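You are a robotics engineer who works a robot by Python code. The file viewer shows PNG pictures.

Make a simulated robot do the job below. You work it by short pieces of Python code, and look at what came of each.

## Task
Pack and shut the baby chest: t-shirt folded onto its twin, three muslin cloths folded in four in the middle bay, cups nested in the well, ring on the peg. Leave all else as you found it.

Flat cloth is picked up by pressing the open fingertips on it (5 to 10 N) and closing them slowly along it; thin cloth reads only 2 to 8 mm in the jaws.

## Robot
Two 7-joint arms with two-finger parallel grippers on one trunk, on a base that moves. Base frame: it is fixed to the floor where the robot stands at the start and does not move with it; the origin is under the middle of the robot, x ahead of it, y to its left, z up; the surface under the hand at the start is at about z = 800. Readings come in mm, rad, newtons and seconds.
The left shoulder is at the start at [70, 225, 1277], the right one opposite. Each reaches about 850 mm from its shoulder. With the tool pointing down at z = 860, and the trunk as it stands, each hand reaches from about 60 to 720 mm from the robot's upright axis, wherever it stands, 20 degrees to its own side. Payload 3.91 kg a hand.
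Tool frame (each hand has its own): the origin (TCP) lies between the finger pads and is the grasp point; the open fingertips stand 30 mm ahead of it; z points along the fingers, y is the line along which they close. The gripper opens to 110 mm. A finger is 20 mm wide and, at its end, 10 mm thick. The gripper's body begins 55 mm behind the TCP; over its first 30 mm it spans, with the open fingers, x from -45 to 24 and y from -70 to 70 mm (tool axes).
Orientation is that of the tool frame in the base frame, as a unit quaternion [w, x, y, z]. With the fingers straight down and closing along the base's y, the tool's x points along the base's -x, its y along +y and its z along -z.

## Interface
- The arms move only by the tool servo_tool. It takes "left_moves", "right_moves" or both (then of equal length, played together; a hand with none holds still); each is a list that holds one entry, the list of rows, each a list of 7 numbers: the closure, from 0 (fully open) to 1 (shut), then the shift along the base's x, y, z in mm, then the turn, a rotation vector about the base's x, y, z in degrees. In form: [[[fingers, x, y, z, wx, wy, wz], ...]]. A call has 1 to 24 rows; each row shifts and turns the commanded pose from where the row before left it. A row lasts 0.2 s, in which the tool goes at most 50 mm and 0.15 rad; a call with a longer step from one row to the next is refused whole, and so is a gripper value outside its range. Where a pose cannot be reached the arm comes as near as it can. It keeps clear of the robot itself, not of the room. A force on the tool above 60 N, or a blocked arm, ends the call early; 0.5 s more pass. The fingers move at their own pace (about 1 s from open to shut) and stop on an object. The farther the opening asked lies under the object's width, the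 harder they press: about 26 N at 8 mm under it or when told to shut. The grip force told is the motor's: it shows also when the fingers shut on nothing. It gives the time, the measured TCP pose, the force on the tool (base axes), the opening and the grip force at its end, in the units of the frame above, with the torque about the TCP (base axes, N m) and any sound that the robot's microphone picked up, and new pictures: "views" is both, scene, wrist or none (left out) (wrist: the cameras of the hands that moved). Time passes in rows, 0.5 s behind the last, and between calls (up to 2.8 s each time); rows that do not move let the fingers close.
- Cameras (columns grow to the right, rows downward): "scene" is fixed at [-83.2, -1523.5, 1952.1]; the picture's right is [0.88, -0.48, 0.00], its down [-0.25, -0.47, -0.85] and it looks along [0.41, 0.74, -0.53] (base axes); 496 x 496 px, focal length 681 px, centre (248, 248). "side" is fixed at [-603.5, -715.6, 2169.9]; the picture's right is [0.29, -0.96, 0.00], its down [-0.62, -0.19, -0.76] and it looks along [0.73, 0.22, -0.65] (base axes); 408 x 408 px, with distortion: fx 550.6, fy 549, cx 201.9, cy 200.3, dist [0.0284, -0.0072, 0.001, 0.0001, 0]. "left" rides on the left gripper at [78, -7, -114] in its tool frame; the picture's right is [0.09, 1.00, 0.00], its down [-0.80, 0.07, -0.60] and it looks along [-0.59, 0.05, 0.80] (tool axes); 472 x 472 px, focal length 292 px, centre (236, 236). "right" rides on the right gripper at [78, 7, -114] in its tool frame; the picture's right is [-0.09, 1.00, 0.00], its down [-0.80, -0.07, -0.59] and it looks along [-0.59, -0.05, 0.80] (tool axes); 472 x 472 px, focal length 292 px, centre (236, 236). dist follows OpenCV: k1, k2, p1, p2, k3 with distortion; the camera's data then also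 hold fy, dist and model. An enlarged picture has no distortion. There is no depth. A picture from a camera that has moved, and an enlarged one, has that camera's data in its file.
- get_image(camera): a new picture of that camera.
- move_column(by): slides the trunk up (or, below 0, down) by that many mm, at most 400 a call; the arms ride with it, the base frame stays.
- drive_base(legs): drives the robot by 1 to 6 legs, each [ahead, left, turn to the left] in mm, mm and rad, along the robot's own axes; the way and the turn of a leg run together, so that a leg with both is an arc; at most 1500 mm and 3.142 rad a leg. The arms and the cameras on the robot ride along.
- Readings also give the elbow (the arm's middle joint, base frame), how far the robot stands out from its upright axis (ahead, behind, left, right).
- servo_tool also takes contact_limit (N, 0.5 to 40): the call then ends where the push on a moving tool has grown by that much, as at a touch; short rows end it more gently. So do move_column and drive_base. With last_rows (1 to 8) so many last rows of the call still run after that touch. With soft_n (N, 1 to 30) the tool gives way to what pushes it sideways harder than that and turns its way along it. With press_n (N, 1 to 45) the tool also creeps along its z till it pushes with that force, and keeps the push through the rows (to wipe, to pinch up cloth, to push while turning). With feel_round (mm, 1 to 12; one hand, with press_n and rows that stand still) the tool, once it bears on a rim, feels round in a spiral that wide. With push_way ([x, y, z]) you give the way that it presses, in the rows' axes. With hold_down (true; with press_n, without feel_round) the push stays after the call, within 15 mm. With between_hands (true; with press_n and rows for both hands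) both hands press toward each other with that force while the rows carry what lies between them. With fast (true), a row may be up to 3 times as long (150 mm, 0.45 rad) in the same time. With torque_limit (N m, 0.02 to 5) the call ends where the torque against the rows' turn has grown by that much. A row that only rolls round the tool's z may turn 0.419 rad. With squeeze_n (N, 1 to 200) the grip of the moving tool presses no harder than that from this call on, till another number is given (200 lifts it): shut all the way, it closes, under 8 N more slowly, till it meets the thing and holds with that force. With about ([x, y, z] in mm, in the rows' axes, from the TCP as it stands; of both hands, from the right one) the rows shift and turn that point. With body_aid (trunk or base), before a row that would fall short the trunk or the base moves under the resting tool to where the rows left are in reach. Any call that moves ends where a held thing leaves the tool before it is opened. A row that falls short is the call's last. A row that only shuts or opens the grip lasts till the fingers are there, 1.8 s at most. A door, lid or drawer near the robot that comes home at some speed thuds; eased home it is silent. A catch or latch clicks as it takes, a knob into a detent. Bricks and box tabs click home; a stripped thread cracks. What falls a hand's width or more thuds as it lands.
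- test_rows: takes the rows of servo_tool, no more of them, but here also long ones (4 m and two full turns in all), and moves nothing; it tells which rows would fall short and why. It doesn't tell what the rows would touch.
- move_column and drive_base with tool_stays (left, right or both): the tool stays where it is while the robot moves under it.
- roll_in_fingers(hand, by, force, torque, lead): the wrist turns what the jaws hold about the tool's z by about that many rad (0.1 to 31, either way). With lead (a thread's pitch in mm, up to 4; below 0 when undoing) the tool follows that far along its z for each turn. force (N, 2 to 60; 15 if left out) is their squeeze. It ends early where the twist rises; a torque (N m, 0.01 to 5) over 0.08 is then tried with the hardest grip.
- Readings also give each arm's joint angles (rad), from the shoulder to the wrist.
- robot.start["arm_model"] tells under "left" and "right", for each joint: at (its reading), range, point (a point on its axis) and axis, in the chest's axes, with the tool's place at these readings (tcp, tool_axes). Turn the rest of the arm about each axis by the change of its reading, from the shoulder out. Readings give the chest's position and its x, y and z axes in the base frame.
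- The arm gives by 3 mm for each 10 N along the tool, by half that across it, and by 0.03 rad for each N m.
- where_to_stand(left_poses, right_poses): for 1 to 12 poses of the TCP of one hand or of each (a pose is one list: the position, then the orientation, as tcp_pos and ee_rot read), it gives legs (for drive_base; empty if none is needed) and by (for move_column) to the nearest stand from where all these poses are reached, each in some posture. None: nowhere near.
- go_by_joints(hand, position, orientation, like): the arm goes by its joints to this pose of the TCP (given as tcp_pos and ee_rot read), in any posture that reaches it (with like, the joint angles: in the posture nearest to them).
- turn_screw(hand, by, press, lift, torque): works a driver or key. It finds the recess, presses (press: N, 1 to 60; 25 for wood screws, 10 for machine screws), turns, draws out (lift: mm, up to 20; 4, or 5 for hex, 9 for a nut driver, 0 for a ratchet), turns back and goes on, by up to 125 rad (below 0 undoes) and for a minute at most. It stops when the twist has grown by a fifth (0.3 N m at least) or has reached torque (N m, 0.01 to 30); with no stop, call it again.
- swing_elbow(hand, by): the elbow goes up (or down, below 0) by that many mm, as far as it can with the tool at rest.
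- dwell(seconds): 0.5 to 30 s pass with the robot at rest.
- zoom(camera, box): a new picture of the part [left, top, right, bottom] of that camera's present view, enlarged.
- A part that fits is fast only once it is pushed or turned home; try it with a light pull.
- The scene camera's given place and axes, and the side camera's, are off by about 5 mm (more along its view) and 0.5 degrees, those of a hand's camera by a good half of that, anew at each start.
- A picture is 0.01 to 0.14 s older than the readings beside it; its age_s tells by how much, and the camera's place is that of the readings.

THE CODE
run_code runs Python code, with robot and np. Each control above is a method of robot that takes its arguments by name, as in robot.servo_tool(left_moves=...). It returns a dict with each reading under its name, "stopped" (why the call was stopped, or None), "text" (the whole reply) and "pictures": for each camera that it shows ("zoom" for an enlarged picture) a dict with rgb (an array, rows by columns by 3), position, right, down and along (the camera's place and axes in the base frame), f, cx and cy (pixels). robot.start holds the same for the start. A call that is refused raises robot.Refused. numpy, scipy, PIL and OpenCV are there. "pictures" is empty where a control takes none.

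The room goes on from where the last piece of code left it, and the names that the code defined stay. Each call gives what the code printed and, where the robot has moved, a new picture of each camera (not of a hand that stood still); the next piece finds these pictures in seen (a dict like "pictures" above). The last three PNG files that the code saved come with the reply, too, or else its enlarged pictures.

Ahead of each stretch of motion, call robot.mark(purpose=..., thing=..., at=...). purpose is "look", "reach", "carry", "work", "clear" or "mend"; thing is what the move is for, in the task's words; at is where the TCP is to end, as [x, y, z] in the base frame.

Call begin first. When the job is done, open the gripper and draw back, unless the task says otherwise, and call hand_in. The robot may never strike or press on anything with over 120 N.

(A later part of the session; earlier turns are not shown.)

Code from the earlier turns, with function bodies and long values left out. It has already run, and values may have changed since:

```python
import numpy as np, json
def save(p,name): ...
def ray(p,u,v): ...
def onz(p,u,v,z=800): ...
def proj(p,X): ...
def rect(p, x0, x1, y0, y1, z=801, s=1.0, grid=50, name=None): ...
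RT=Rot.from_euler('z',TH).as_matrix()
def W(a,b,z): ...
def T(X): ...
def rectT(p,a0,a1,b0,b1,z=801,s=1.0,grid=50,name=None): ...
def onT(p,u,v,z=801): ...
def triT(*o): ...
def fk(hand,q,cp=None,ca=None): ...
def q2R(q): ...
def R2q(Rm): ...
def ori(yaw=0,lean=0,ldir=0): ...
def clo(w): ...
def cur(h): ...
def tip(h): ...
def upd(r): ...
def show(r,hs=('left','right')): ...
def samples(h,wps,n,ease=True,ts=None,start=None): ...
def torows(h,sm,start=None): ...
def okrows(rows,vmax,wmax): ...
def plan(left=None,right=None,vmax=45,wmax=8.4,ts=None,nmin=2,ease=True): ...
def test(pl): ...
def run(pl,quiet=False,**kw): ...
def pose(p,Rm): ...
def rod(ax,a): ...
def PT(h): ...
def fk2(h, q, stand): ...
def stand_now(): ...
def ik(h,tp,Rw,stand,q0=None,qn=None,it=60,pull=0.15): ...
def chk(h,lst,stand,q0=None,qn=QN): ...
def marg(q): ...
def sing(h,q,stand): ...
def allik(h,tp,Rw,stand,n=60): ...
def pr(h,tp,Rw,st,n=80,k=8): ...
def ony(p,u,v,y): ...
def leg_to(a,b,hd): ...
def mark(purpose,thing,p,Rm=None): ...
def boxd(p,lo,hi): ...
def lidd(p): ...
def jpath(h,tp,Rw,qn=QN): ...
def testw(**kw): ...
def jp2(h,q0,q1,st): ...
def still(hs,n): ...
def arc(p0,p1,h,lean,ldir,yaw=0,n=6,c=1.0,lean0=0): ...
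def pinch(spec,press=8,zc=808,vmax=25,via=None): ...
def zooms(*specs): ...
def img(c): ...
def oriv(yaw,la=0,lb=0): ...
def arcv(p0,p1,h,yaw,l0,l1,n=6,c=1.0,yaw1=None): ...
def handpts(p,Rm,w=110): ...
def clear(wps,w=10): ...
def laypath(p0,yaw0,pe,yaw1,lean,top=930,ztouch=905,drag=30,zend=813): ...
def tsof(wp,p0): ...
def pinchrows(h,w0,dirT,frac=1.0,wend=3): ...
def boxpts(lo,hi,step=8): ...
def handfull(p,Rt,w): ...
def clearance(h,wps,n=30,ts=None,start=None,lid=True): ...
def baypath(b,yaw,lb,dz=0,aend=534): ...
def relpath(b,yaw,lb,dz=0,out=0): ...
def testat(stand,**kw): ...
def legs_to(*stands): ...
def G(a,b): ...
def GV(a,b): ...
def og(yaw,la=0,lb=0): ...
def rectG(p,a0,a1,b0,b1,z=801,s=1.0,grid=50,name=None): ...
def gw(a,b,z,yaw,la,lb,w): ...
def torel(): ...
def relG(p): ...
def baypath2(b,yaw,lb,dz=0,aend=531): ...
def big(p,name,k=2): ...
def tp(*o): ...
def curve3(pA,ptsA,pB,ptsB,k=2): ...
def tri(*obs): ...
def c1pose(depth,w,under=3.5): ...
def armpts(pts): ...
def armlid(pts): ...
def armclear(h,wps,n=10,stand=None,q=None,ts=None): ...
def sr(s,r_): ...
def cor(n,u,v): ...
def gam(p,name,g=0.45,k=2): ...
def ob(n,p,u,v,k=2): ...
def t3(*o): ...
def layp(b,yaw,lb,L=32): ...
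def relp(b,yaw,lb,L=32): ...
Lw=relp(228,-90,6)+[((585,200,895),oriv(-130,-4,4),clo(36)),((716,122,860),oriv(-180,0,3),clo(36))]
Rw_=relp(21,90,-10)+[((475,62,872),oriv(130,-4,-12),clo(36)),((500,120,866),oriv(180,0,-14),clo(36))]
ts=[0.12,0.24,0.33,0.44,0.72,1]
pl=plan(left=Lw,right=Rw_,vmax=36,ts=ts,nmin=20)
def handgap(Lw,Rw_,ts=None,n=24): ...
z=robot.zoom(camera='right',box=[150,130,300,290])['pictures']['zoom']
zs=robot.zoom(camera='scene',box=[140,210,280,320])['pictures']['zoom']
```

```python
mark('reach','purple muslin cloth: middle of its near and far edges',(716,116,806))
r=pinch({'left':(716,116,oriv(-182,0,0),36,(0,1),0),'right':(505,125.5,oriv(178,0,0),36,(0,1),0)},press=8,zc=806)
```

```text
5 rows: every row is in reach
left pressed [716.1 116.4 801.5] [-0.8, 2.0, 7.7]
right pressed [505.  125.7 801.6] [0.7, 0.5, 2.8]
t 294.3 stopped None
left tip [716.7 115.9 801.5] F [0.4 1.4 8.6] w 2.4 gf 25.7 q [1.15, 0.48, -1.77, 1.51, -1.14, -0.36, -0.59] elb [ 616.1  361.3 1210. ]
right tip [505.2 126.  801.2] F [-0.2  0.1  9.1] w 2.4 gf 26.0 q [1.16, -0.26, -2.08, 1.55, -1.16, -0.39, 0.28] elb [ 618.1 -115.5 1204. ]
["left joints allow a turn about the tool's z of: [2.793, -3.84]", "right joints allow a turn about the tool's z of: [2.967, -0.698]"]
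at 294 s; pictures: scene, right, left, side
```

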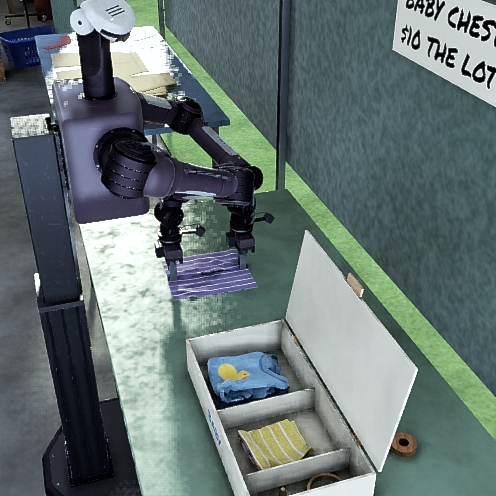

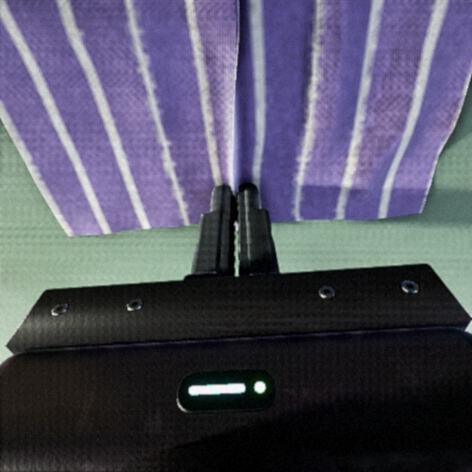

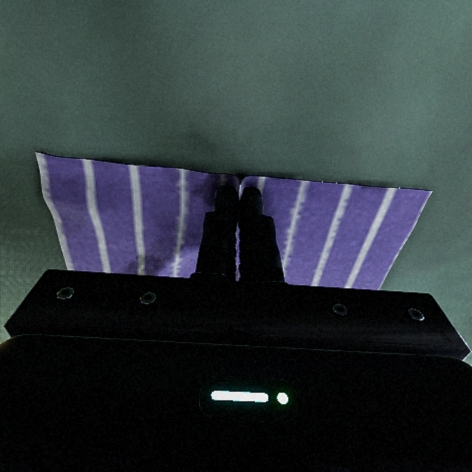

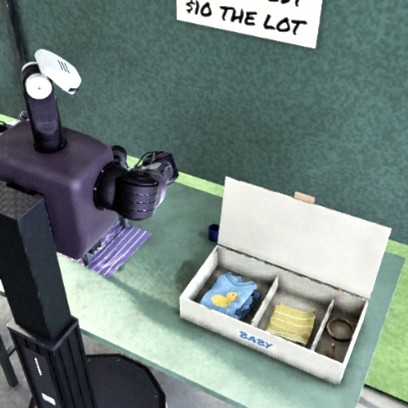

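```python
hd=stand_now()[2]
Lw=laypath(tip('left'),-182,G(447,-42),-180+hd,GV(0,-12));Rw_=laypath(tip('right'),178,G(233,-42),180+hd,GV(0,-18))
ts=tsof(Lw,tip('left'))
pl=plan(left=Lw,right=Rw_,vmax=26,ts=ts);t=test(pl);handgap(Lw,Rw_,ts);m=armclear('right',Rw_,n=12,ts=ts);armclear('left',Lw,n=6,ts=ts)
if 'every row' in t['text'] and m>30:
    mark('work','purple muslin cloth: first fold',(*G(447,-42),813))
    r=run(pl)
    zs=robot.zoom(camera='scene',box=[150,225,290,335])['pictures']['zoom'];big(zs,'a.png')
```

```text
17 rows: every row is in reach
gap [47, 48, 48, 49, 49, 49, 49, 49, 50, 50, 51, 51, 51, 51, 51, 51, 51, 51, 51, 51, 51, 51, 51, 51]
right arm-lid [131, 133, 141, 157, 164, 142, 120, 95, 77, 74, 83, 99] [1.26, 0.59, -2.26, 2.09, -0.53, -0.53, -0.4]
left arm-lid [323, 326, 300, 244, 183, 120] [1.25, -0.27, -2.01, 0.83, -1.3, -0.09, -0.39]
t 298.9 stopped None
left tip [738.8 -23.7 808.7] F [ 0.1 -0.6  1.9] w 2.4 gf 26.1 q [1.26, -0.25, -2.04, 0.88, -1.28, -0.07, -0.36] elb [ 634.   148.2 1233. ]
right tip [525.8 -22.9 810.9] F [ 0.2 -0.6  0.1] w 2.4 gf 26.3 q [1.21, 0.61, -2.22, 2.09, -0.54, -0.56, -0.43] elb [ 592.  -367.7 1227. ]
["left joints allow a turn about the tool's z of: [1.745, -3.665]", "right joints allow a turn about the tool's z of: [5.76, -2.793]"]
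at 299 s; pictures: scene, right, left, side, a.png
```

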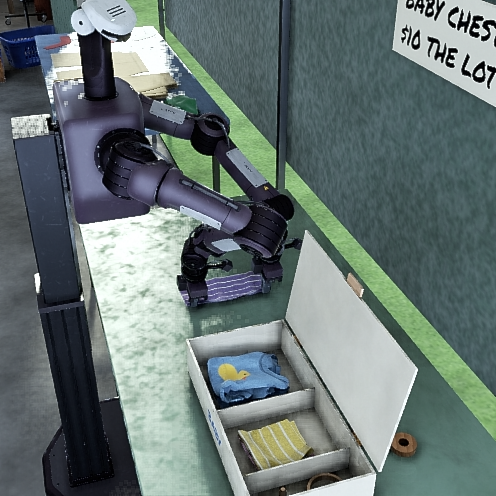

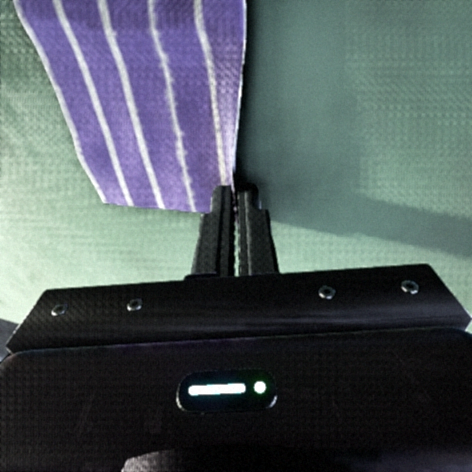

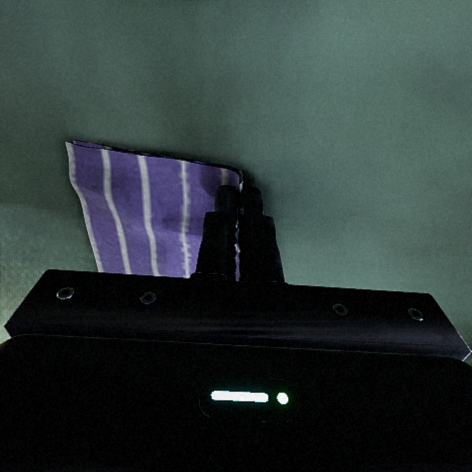

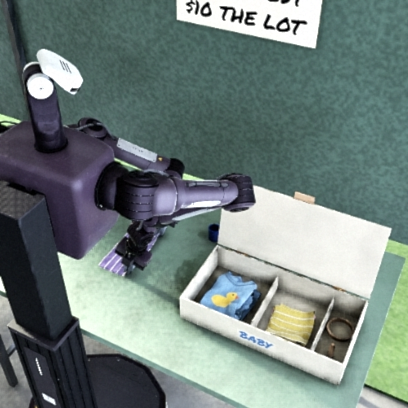

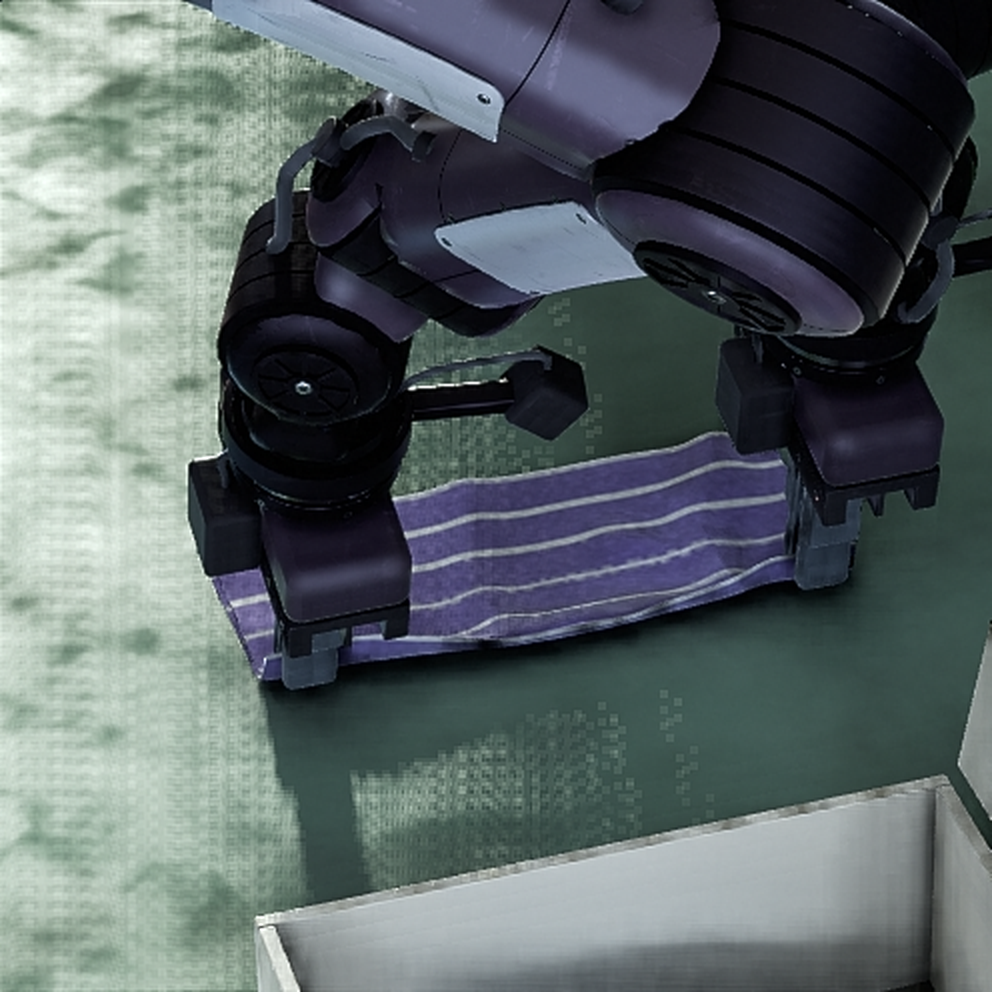

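```python
def torel2(aL=447,aR=233): 
    Lw=[gw(aL,-56,814,-180,0,-2,34),gw(aL,-74,815,-180,0,2,34),gw(aL-2,-82,832,-180,0,4,34),gw(412,-5,868,-135,0,10,50),gw(338,54,842,-90,0,9,64)]
    Rw_=[gw(aR,-56,814,180,0,-4,34),gw(aR,-74,815,180,0,0,34),gw(aR,-82,832,180,0,0,34),gw(257,-85,862,135,0,-12,50),gw(340,-44,842,90,0,-15,64)]
    ts=[0.18,0.28,0.37,0.68,1]
    handgap(Lw,Rw_,ts);armclear('right',Rw_,n=12,ts=ts);armclear('left',Lw,n=8,ts=ts)
    return plan(left=Lw,right=Rw_,vmax=40,ts=ts,nmin=22)
pl=torel2();t=test(pl)
if 'every row' in t['text']:
    mark('clear','purple muslin cloth: let go and hover for the second fold',(*G(338,54),842))
    r=run(pl)
    rectG(img('left'),180,500,-110,130,803,2.5,20,'a.png')
    rectG(img('right'),180,500,-110,130,803,2.5,20,'b.png')
    zs=robot.zoom(camera='scene',box=[150,225,290,335])['pictures']['zoom'];big(zs,'c.png')
```

```text
gap [51, 51, 51, 51, 51, 51, 51, 50, 48, 43, 41, 45, 54, 66, 68, 72, 62, 51, 41, 34, 29, 27, 30, 38]
right arm-lid [89, 77, 74, 76, 85, 100, 115, 128, 122, 111, 97, 84] [1.06, 0.66, -1.71, 1.89, -0.99, -0.4, 1.06]
left arm-lid [148, 159, 159, 190, 240, 274, 300, 325] [1.08, 0.6, -1.7, 1.88, -1.12, -0.45, 1.16]
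22 rows: every row is in reach
t 303.9 stopped None
left tip [630.7  73.  842.9] F [ 0.8 -0.9  0.5] w 64.3 gf 0.1 q [1.02, 0.61, -1.63, 1.89, -1.17, -0.48, 1.14] elb [ 585.2  398.5 1193. ]
right tip [632.  -25.  841.9] F [-1.   0.8  0.5] w 63.4 gf 0.0 q [1.15, 0.63, -1.8, 1.91, -0.95, -0.38, 1.11] elb [ 586.5 -370.7 1219. ]
["left joints allow a turn about the tool's z of: [4.538, -1.92]", "right joints allow a turn about the tool's z of: [2.094, -4.538]"]
at 304 s; pictures: scene, right, left, side, a.png, b.png, c.png
```

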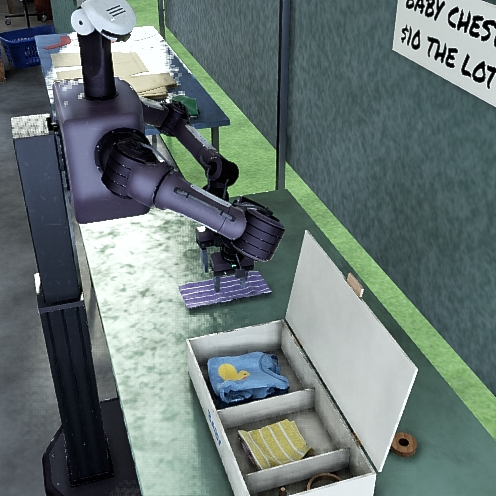

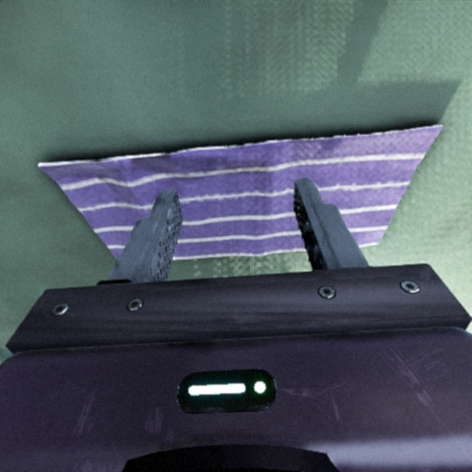

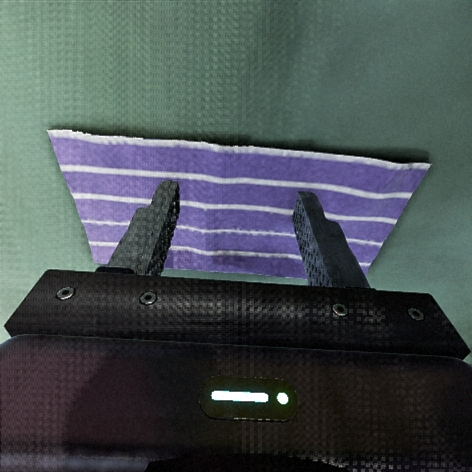

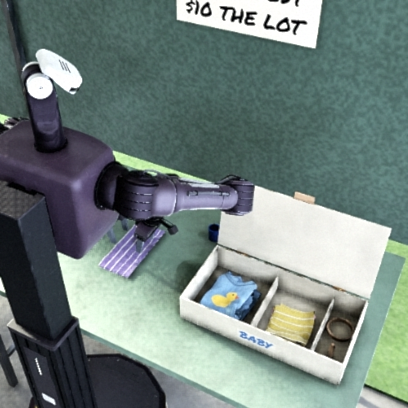

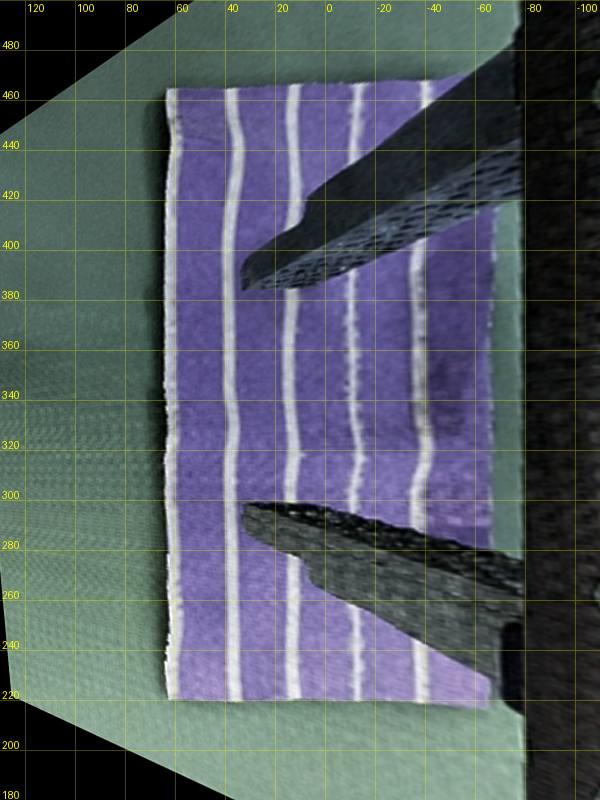

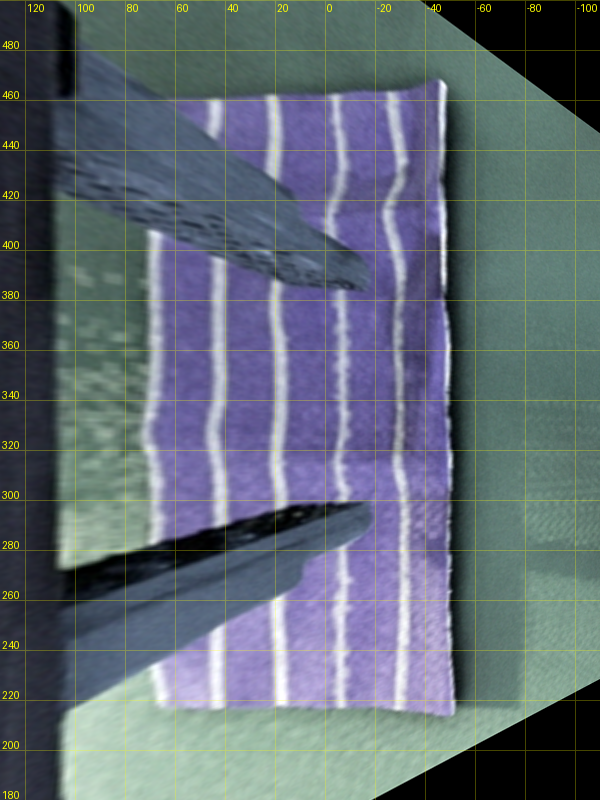

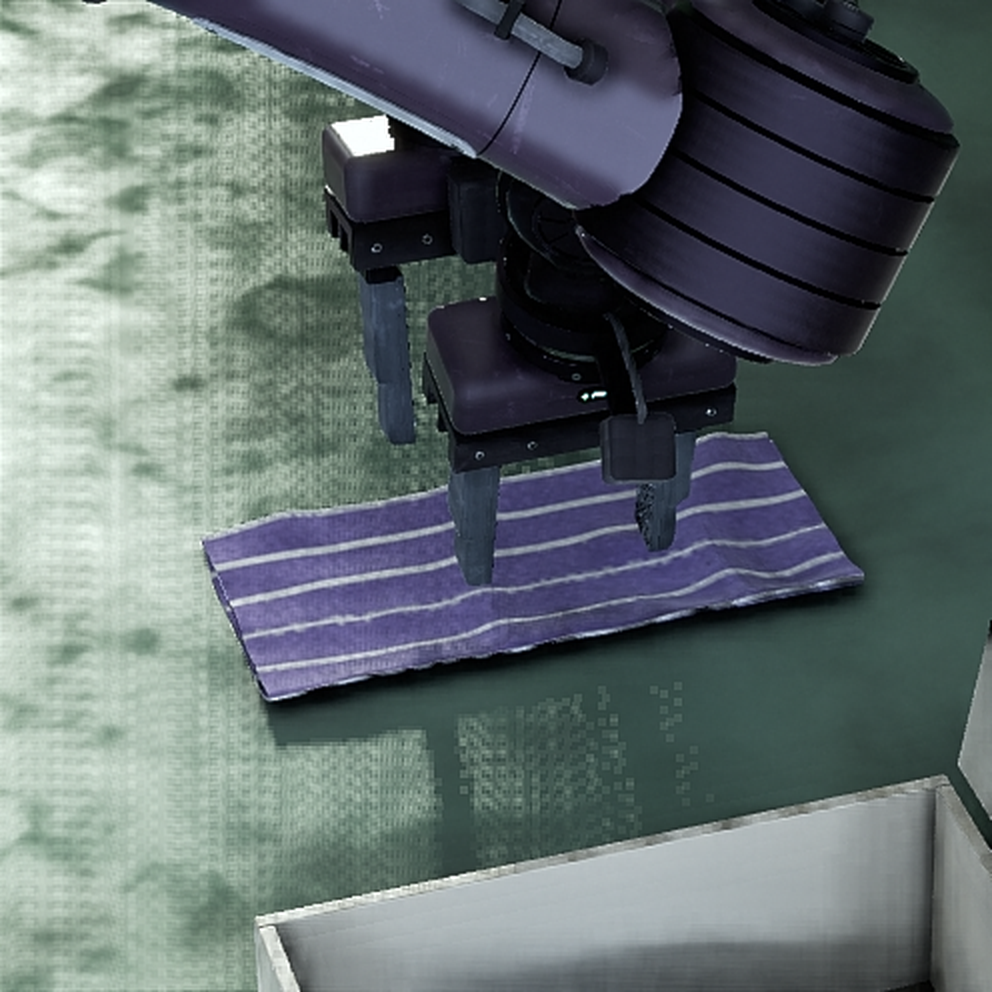

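```python
mark('reach','purple muslin cloth: middle of the folded strip',(*G(341.5,52),808))
r=pinch({'left':(*G(341.5,52),og(-90,0,9),64,(1,0),0),'right':(*G(341.5,-40),og(90,0,-15),64,(1,0),0)},press=9,zc=808)
z=robot.zoom(camera='left',box=[140,100,340,300])['pictures']['zoom'];gam(z,'a.png',0.7)
z=robot.zoom(camera='right',box=[140,100,340,300])['pictures']['zoom'];gam(z,'b.png',0.8)
```

```text
5 rows: every row is in reach
left pressed [635.9  68.7 804. ] [0.4, 2.3, 7.8]
right pressed [633.8 -20.6 803.8] [1.1, -1.2, 7.3]
t 315.8 stopped None
left tip [636.3  67.6 803.9] F [-0.8  2.3 10.4] w 4.1 gf 25.6 q [0.96, 0.57, -1.66, 1.76, -1.06, -0.51, 1.02] elb [ 581.   387.7 1176. ]
right tip [633.8 -18.7 803.8] F [ 0.3 -0.5  7.2] w 4.8 gf 6.9 q [1.07, 0.59, -1.83, 1.79, -0.85, -0.39, 1.01] elb [ 583.6 -360.  1199. ]
["left joints allow a turn about the tool's z of: [4.538, -2.443]", "right joints allow a turn about the tool's z of: [3.491, -4.363]"]
at 316 s; pictures: scene, right, left, side, a.png, b.png
```

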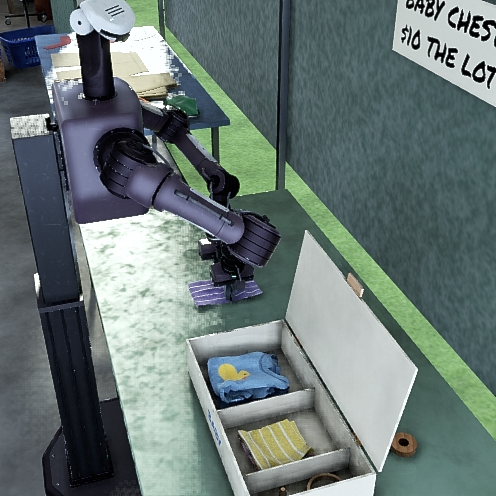

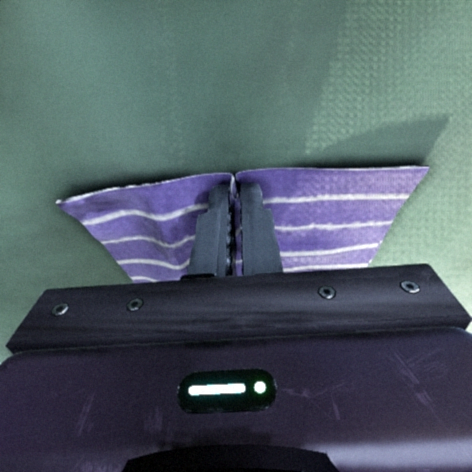

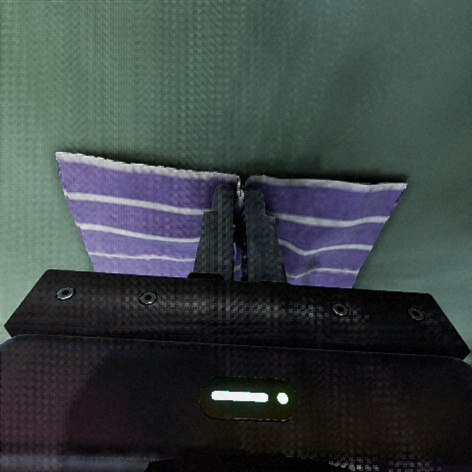

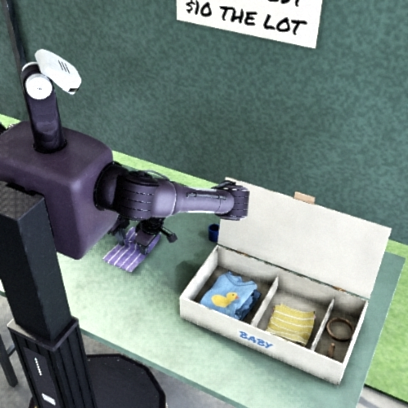

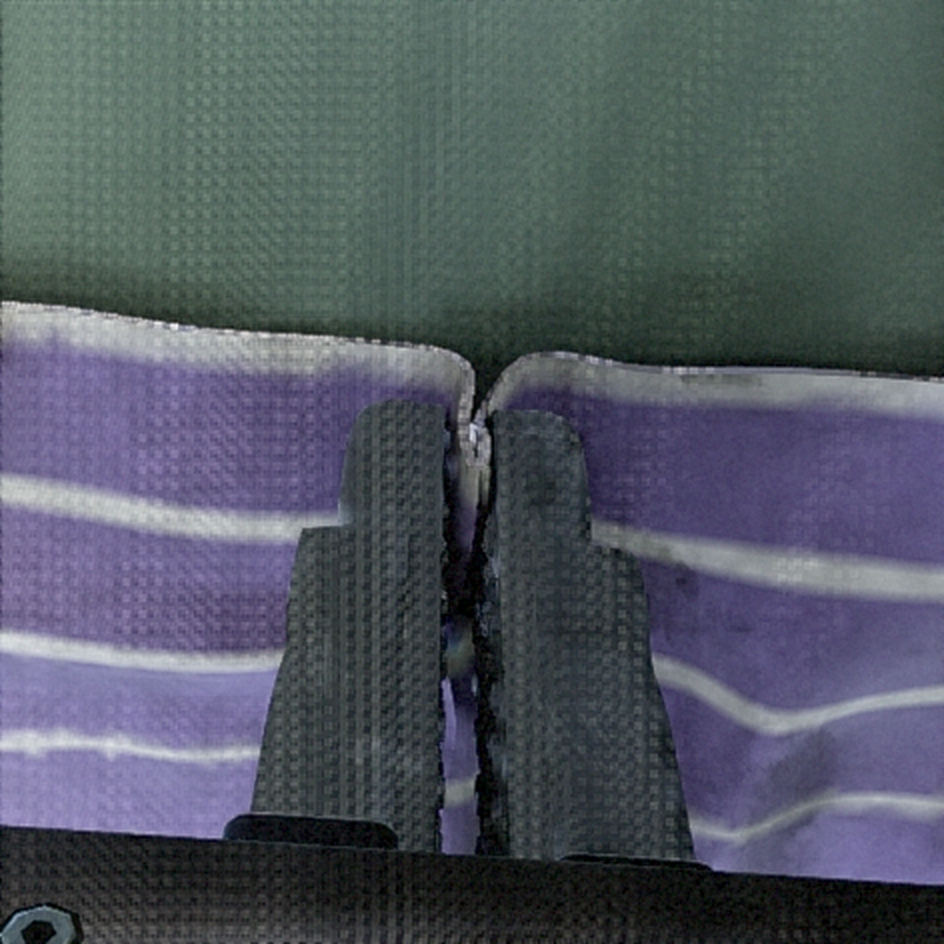

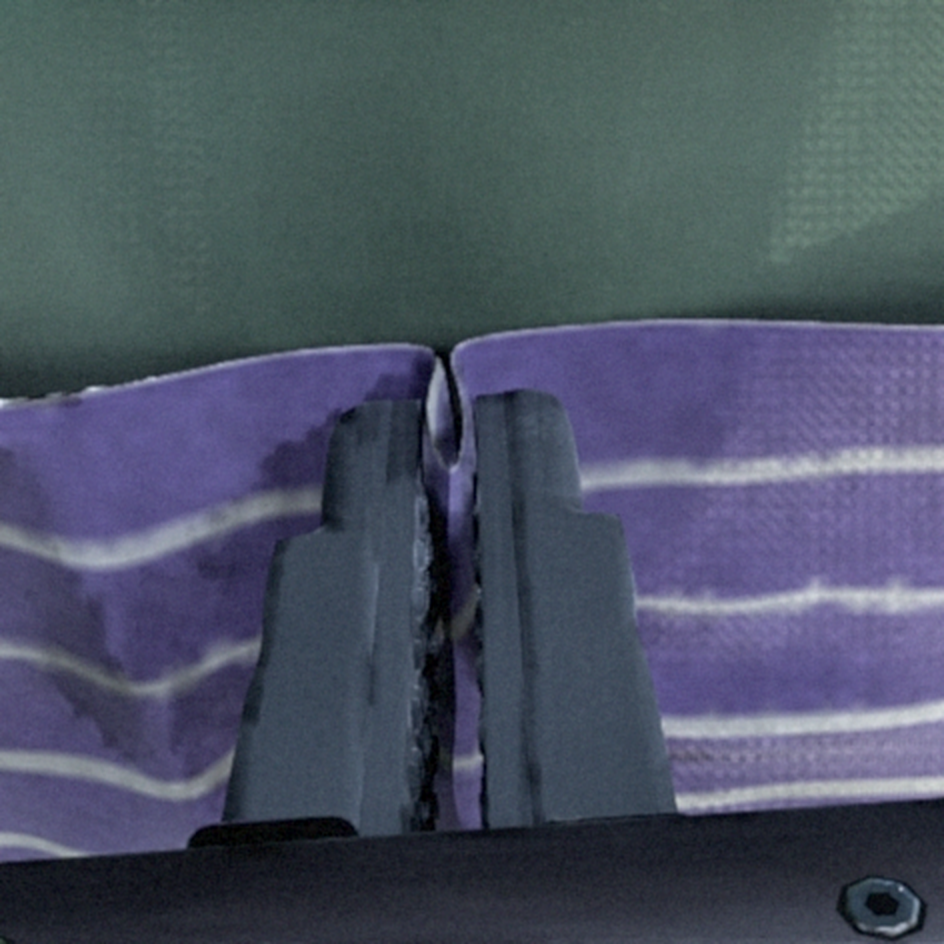

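```python
pL=relG(tip('left'));pR=relG(tip('right'));print(pL,pR)
Lw=[gw(343,pL[1],850,-90,0,10,0),gw(375,47,945,-90,-5,14,0),gw(455,44,1020,-90,-12,16,0)]
Rw_=[gw(341.5,pR[1],850,90,0,-15,0),gw(375,-41,945,90,-5,-14,0),gw(455,-44,1020,90,-12,-14,0)]
ts=tsof(Lw,tip('left'))
pl=plan(left=Lw,right=Rw_,vmax=26,ts=ts);t=test(pl);handgap(Lw,Rw_,ts,10);m=armclear('right',Rw_,n=8,ts=ts)
if 'every row' in t['text'] and m>30:
    mark('carry','purple muslin cloth, folded in four',(*G(455,44),1020))
    r=run(pl)
    zs=robot.zoom(camera='scene',box=[200,180,310,290])['pictures']['zoom'];big(zs,'a.png')
    z=robot.zoom(camera='left',box=[150,80,330,260])['pictures']['zoom'];gam(z,'b.png',0.7)
    z=robot.zoom(camera='right',box=[150,80,330,260])['pictures']['zoom'];gam(z,'c.png',0.8)
```

```text
[342.8  49.2 803.9] [341.4 -37.2 803.8]
12 rows: every row is in reach
gap [28, 29, 31, 33, 34, 36, 36, 37, 37, 37]
right arm-lid [81, 86, 93, 103, 116, 128, 139, 149] [1.58, 0.64, -1.68, 1.98, -1.18, -0.17, 1.3]
t 318.6 stopped None
left tip [ 748.2   62.1 1016.8] F [-0.7 -0.6 -0.3] w 3.8 gf 25.8 q [1.41, 0.7, -1.49, 2.0, -1.26, -0.24, 1.24] elb [ 606.9  419.6 1291. ]
right tip [ 748.   -27.3 1016. ] F [-0.8  3.3 -0.5] w 4.6 gf 6.3 q [1.47, 0.64, -1.55, 1.97, -1.27, -0.24, 1.28] elb [ 609.  -371.8 1303. ]
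["left joints allow a turn about the tool's z of: [4.363, -1.745]", "right joints allow a turn about the tool's z of: [1.745, -4.538]"]
at 319 s; pictures: scene, right, left, side, a.png, b.png, c.png
```

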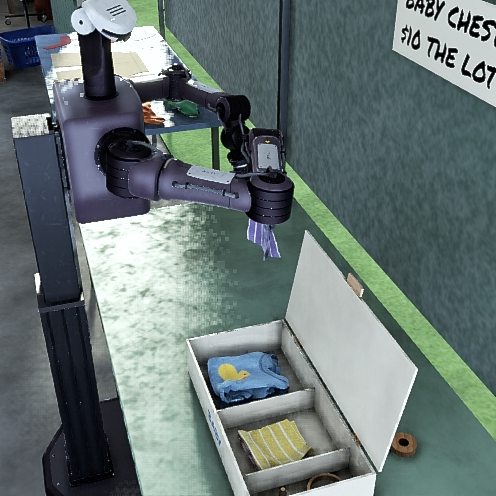

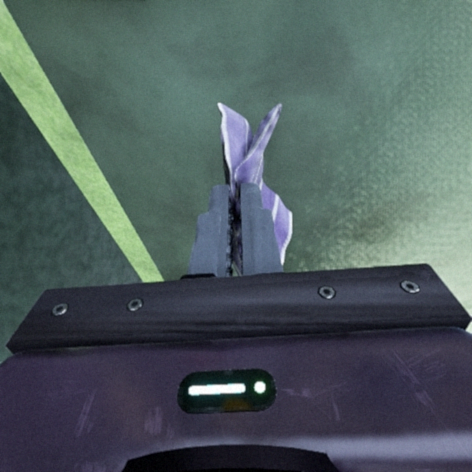

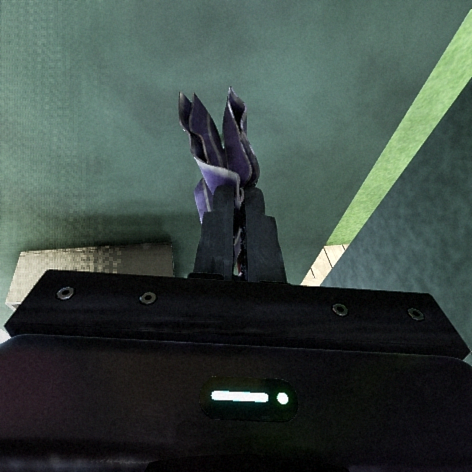

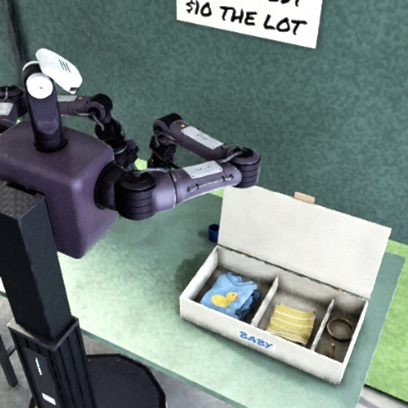

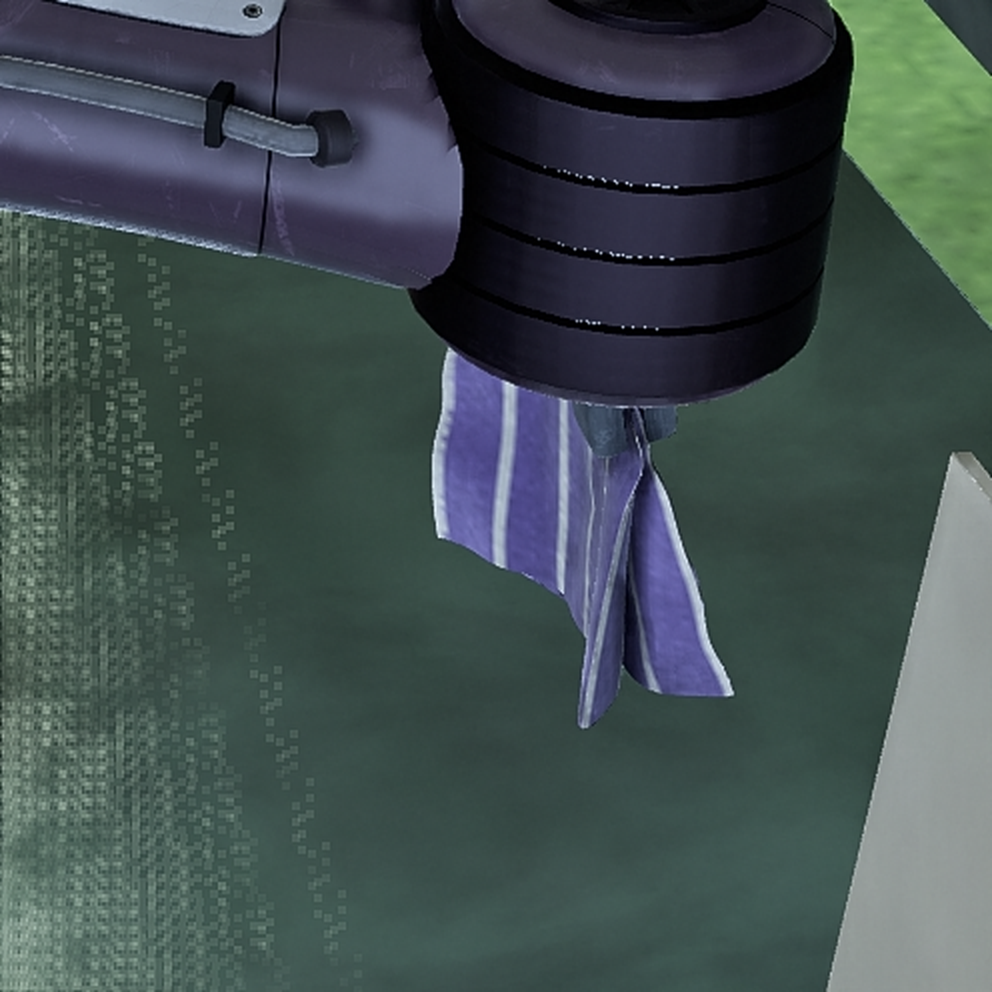

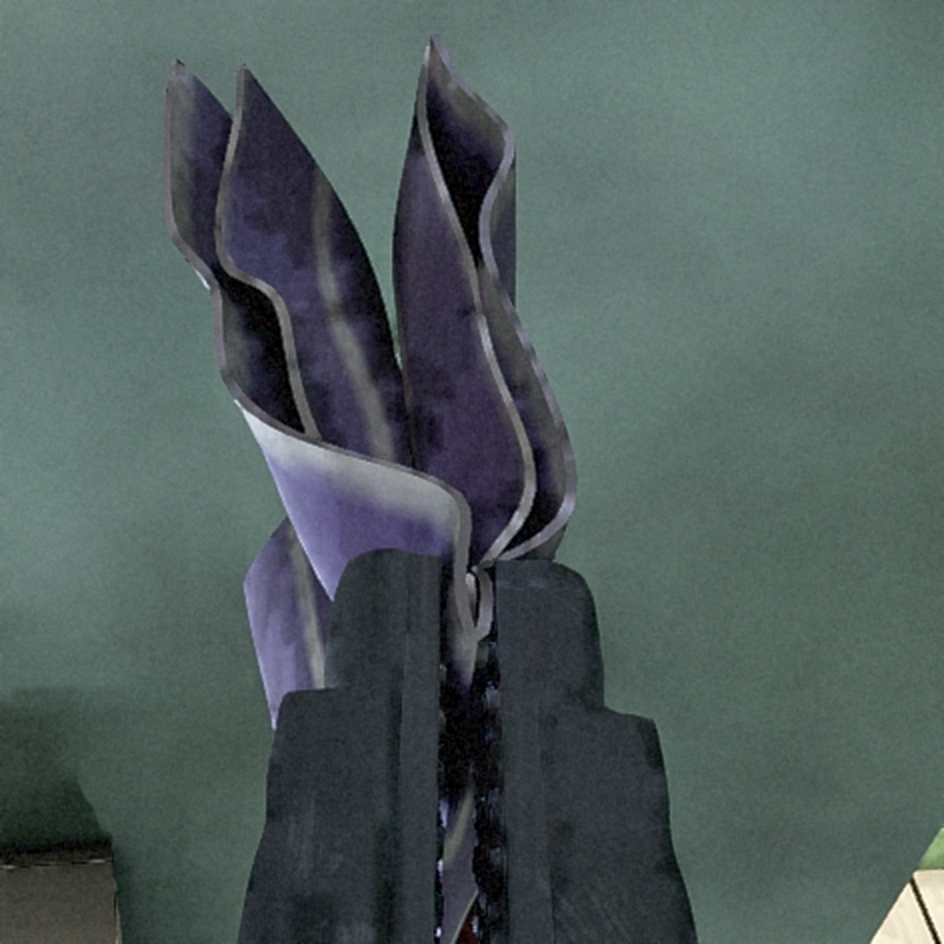

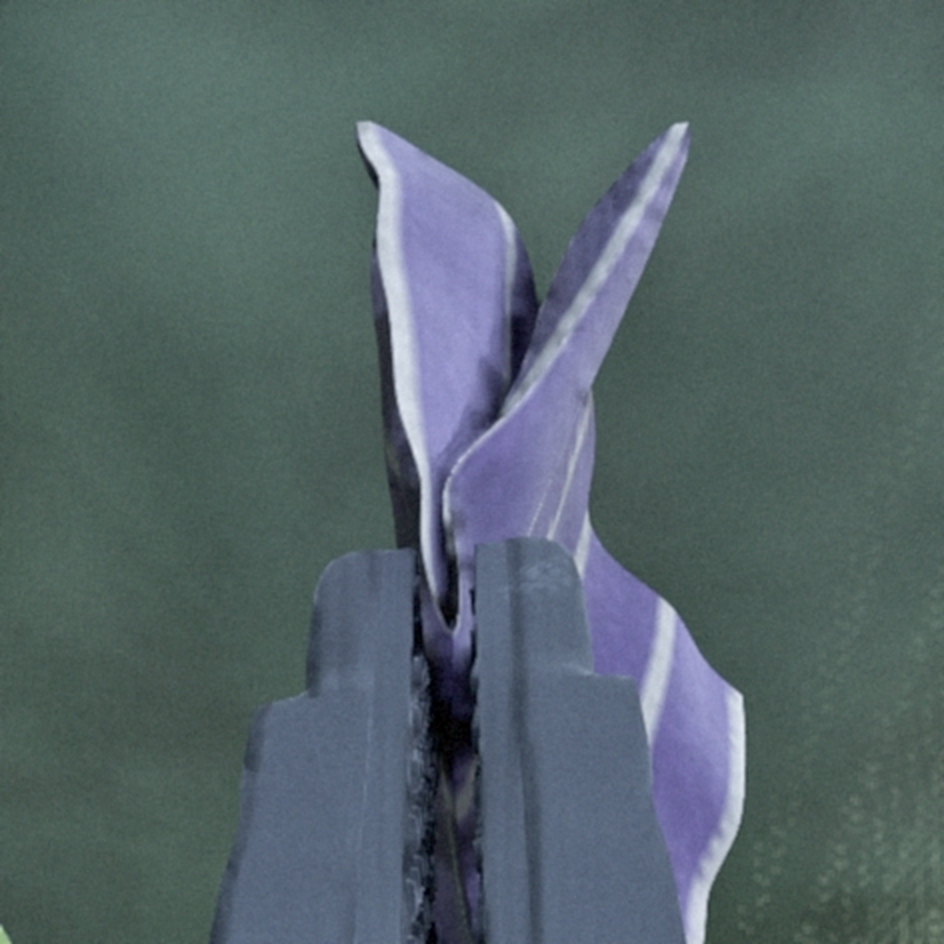

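```python
zA=robot.zoom(camera='scene',box=[225,400,335,496])['pictures']['zoom'];big(zA,'a.png')
zB=robot.zoom(camera='side',box=[250,270,360,380])['pictures']['zoom'];big(zB,'b.png')
for n,p in(('s',zA),('d',zB)):
    print(n,p['f'],[np.round(proj(p,W(*x))*2) for x in [(446,-268,896),(446,-767,896),(691,-767,896),(452,-488,868),(685,-488,868),(452,-669,868),(685,-669,868),(522,-715,855)]])
```

```text
s 3072.4 [array([-346., -409.]), array([ 270., 1113.]), array([1364.,  795.]), array([-89., 238.]), array([806.,  18.]), array([147., 821.]), array([1124.,  552.]), array([524., 942.])]
d 2043.9 [array([-517.,  192.]), array([707., 686.]), array([878., 208.]), array([ -9., 429.]), array([209.,  27.]), array([440., 612.]), array([623., 178.]), array([610., 538.])]
at 319 s; pictures: a.png, b.png
```

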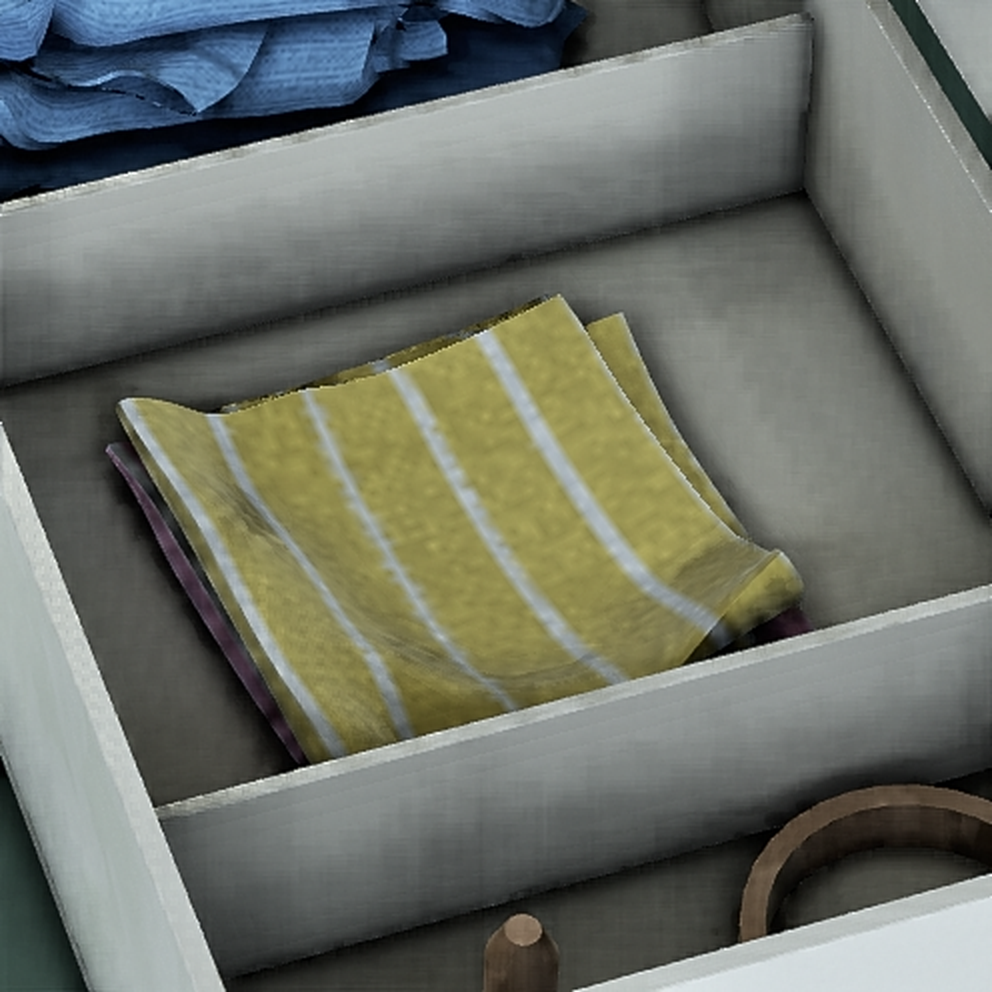

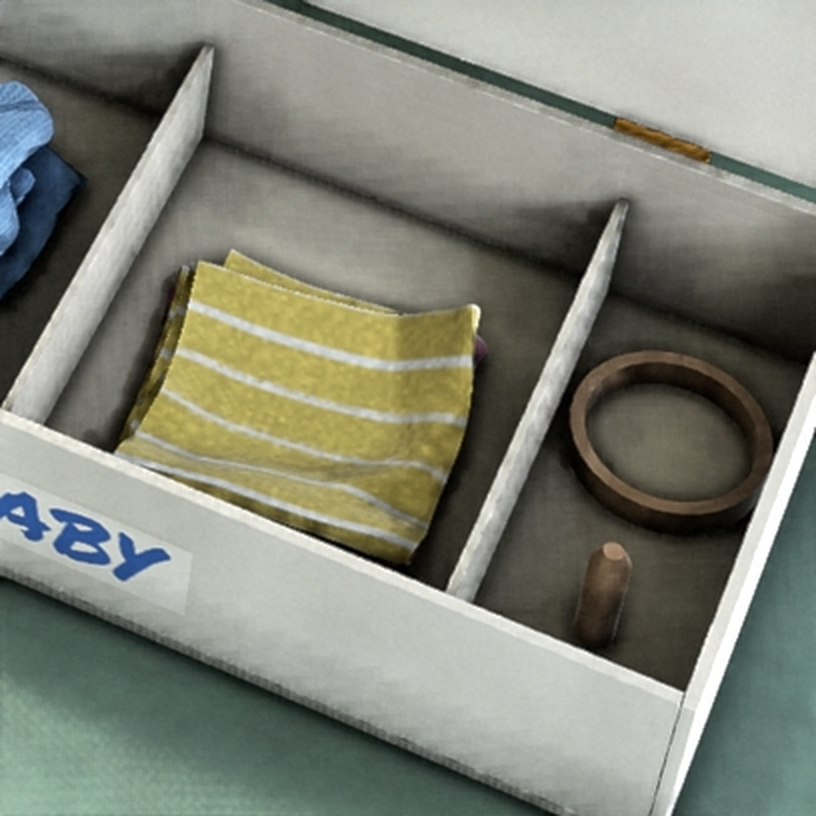

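```python
def ts2(s,d): return np.round(triT((zA,(s[0]-2)/2,(s[1]+4)/2),(zB,d[0]/2,(d[1]-21)/2))[0]),triT((zA,(s[0]-2)/2,(s[1]+4)/2),(zB,d[0]/2,(d[1]-21)/2))[1]
for n,s,d in[('div top',(808,15),(208,47)),('floor corner',(805,190),(205,135)),('peg top',(522,929),(612,551)),('BL top',(560,297),(200,262)),('BL low',(624,314),(233,251)),('BR',(785,552),(476,306)),('FL',(122,402),(118,450)),('stripe1 L',(483,335),(190,303)),('stripe2 L',(385,364),(176,347)),('stripe3 L',(308,390),(162,392)),('stripe4 L',(213,414),(135,432)),('stripe1 R',(728,637),(473,362))]:
    print(n,*ts2(s,d))
```

```text
div top [ 686. -488.  868.] [0.4, 0.4]
floor corner [ 687. -491.  811.] [1.02, 1.02]
peg top [ 521. -715.  860.] [0.96, 0.96]
BL top [ 609. -518.  825.] [1.03, 1.03]
BL low [ 622. -527.  824.] [0.68, 0.68]
BR [ 619. -631.  850.] [0.41, 0.41]
FL [ 493. -527.  839.] [2.29, 2.29]
stripe1 L [ 587. -522.  824.] [1.49, 1.49]
stripe2 L [ 560. -526.  827.] [1.8, 1.8]
stripe3 L [ 539. -528.  826.] [0.44, 0.44]
stripe4 L [ 516. -526.  825.] [1.23, 1.23]
stripe1 R [ 603. -637.  835.] [0.92, 0.92]
at 319 s; pictures: none, as the robot has not moved
```

```python
mark('carry','purple muslin cloth, folded in four, to the middle bay',(531,-535,855))
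r=upd(robot.drive_base(legs=legs_to((140,-60,2),(100,-514,0))));show(r);print(stand_now())
z=robot.zoom(camera='left',box=[90,0,390,300])['pictures']['zoom'];gam(z,'b.png',0.7)
z=robot.zoom(camera='right',box=[90,0,390,300])['pictures']['zoom'];gam(z,'c.png',0.8)
```

```text
t 323.5 stopped None
left tip [ 553.3 -470.  1016.5] F [-0.3 -1.4 -0.3] w 3.8 gf 26.0 q [1.41, 0.7, -1.49, 2.0, -1.26, -0.24, 1.23] elb [ 410.7 -114.1 1291. ]
right tip [ 552.3 -559.2 1016. ] F [-0.2  2.1 -1.5] w 4.6 gf 6.3 q [1.46, 0.64, -1.55, 1.98, -1.27, -0.24, 1.28] elb [ 413.  -906.5 1302. ]
[]
(np.float64(99.81369158283916), np.float64(-514.9064254528251), np.float64(-0.6997192099202284), 1328.7)
at 324 s; pictures: scene, right, left, side, b.png, c.png
```

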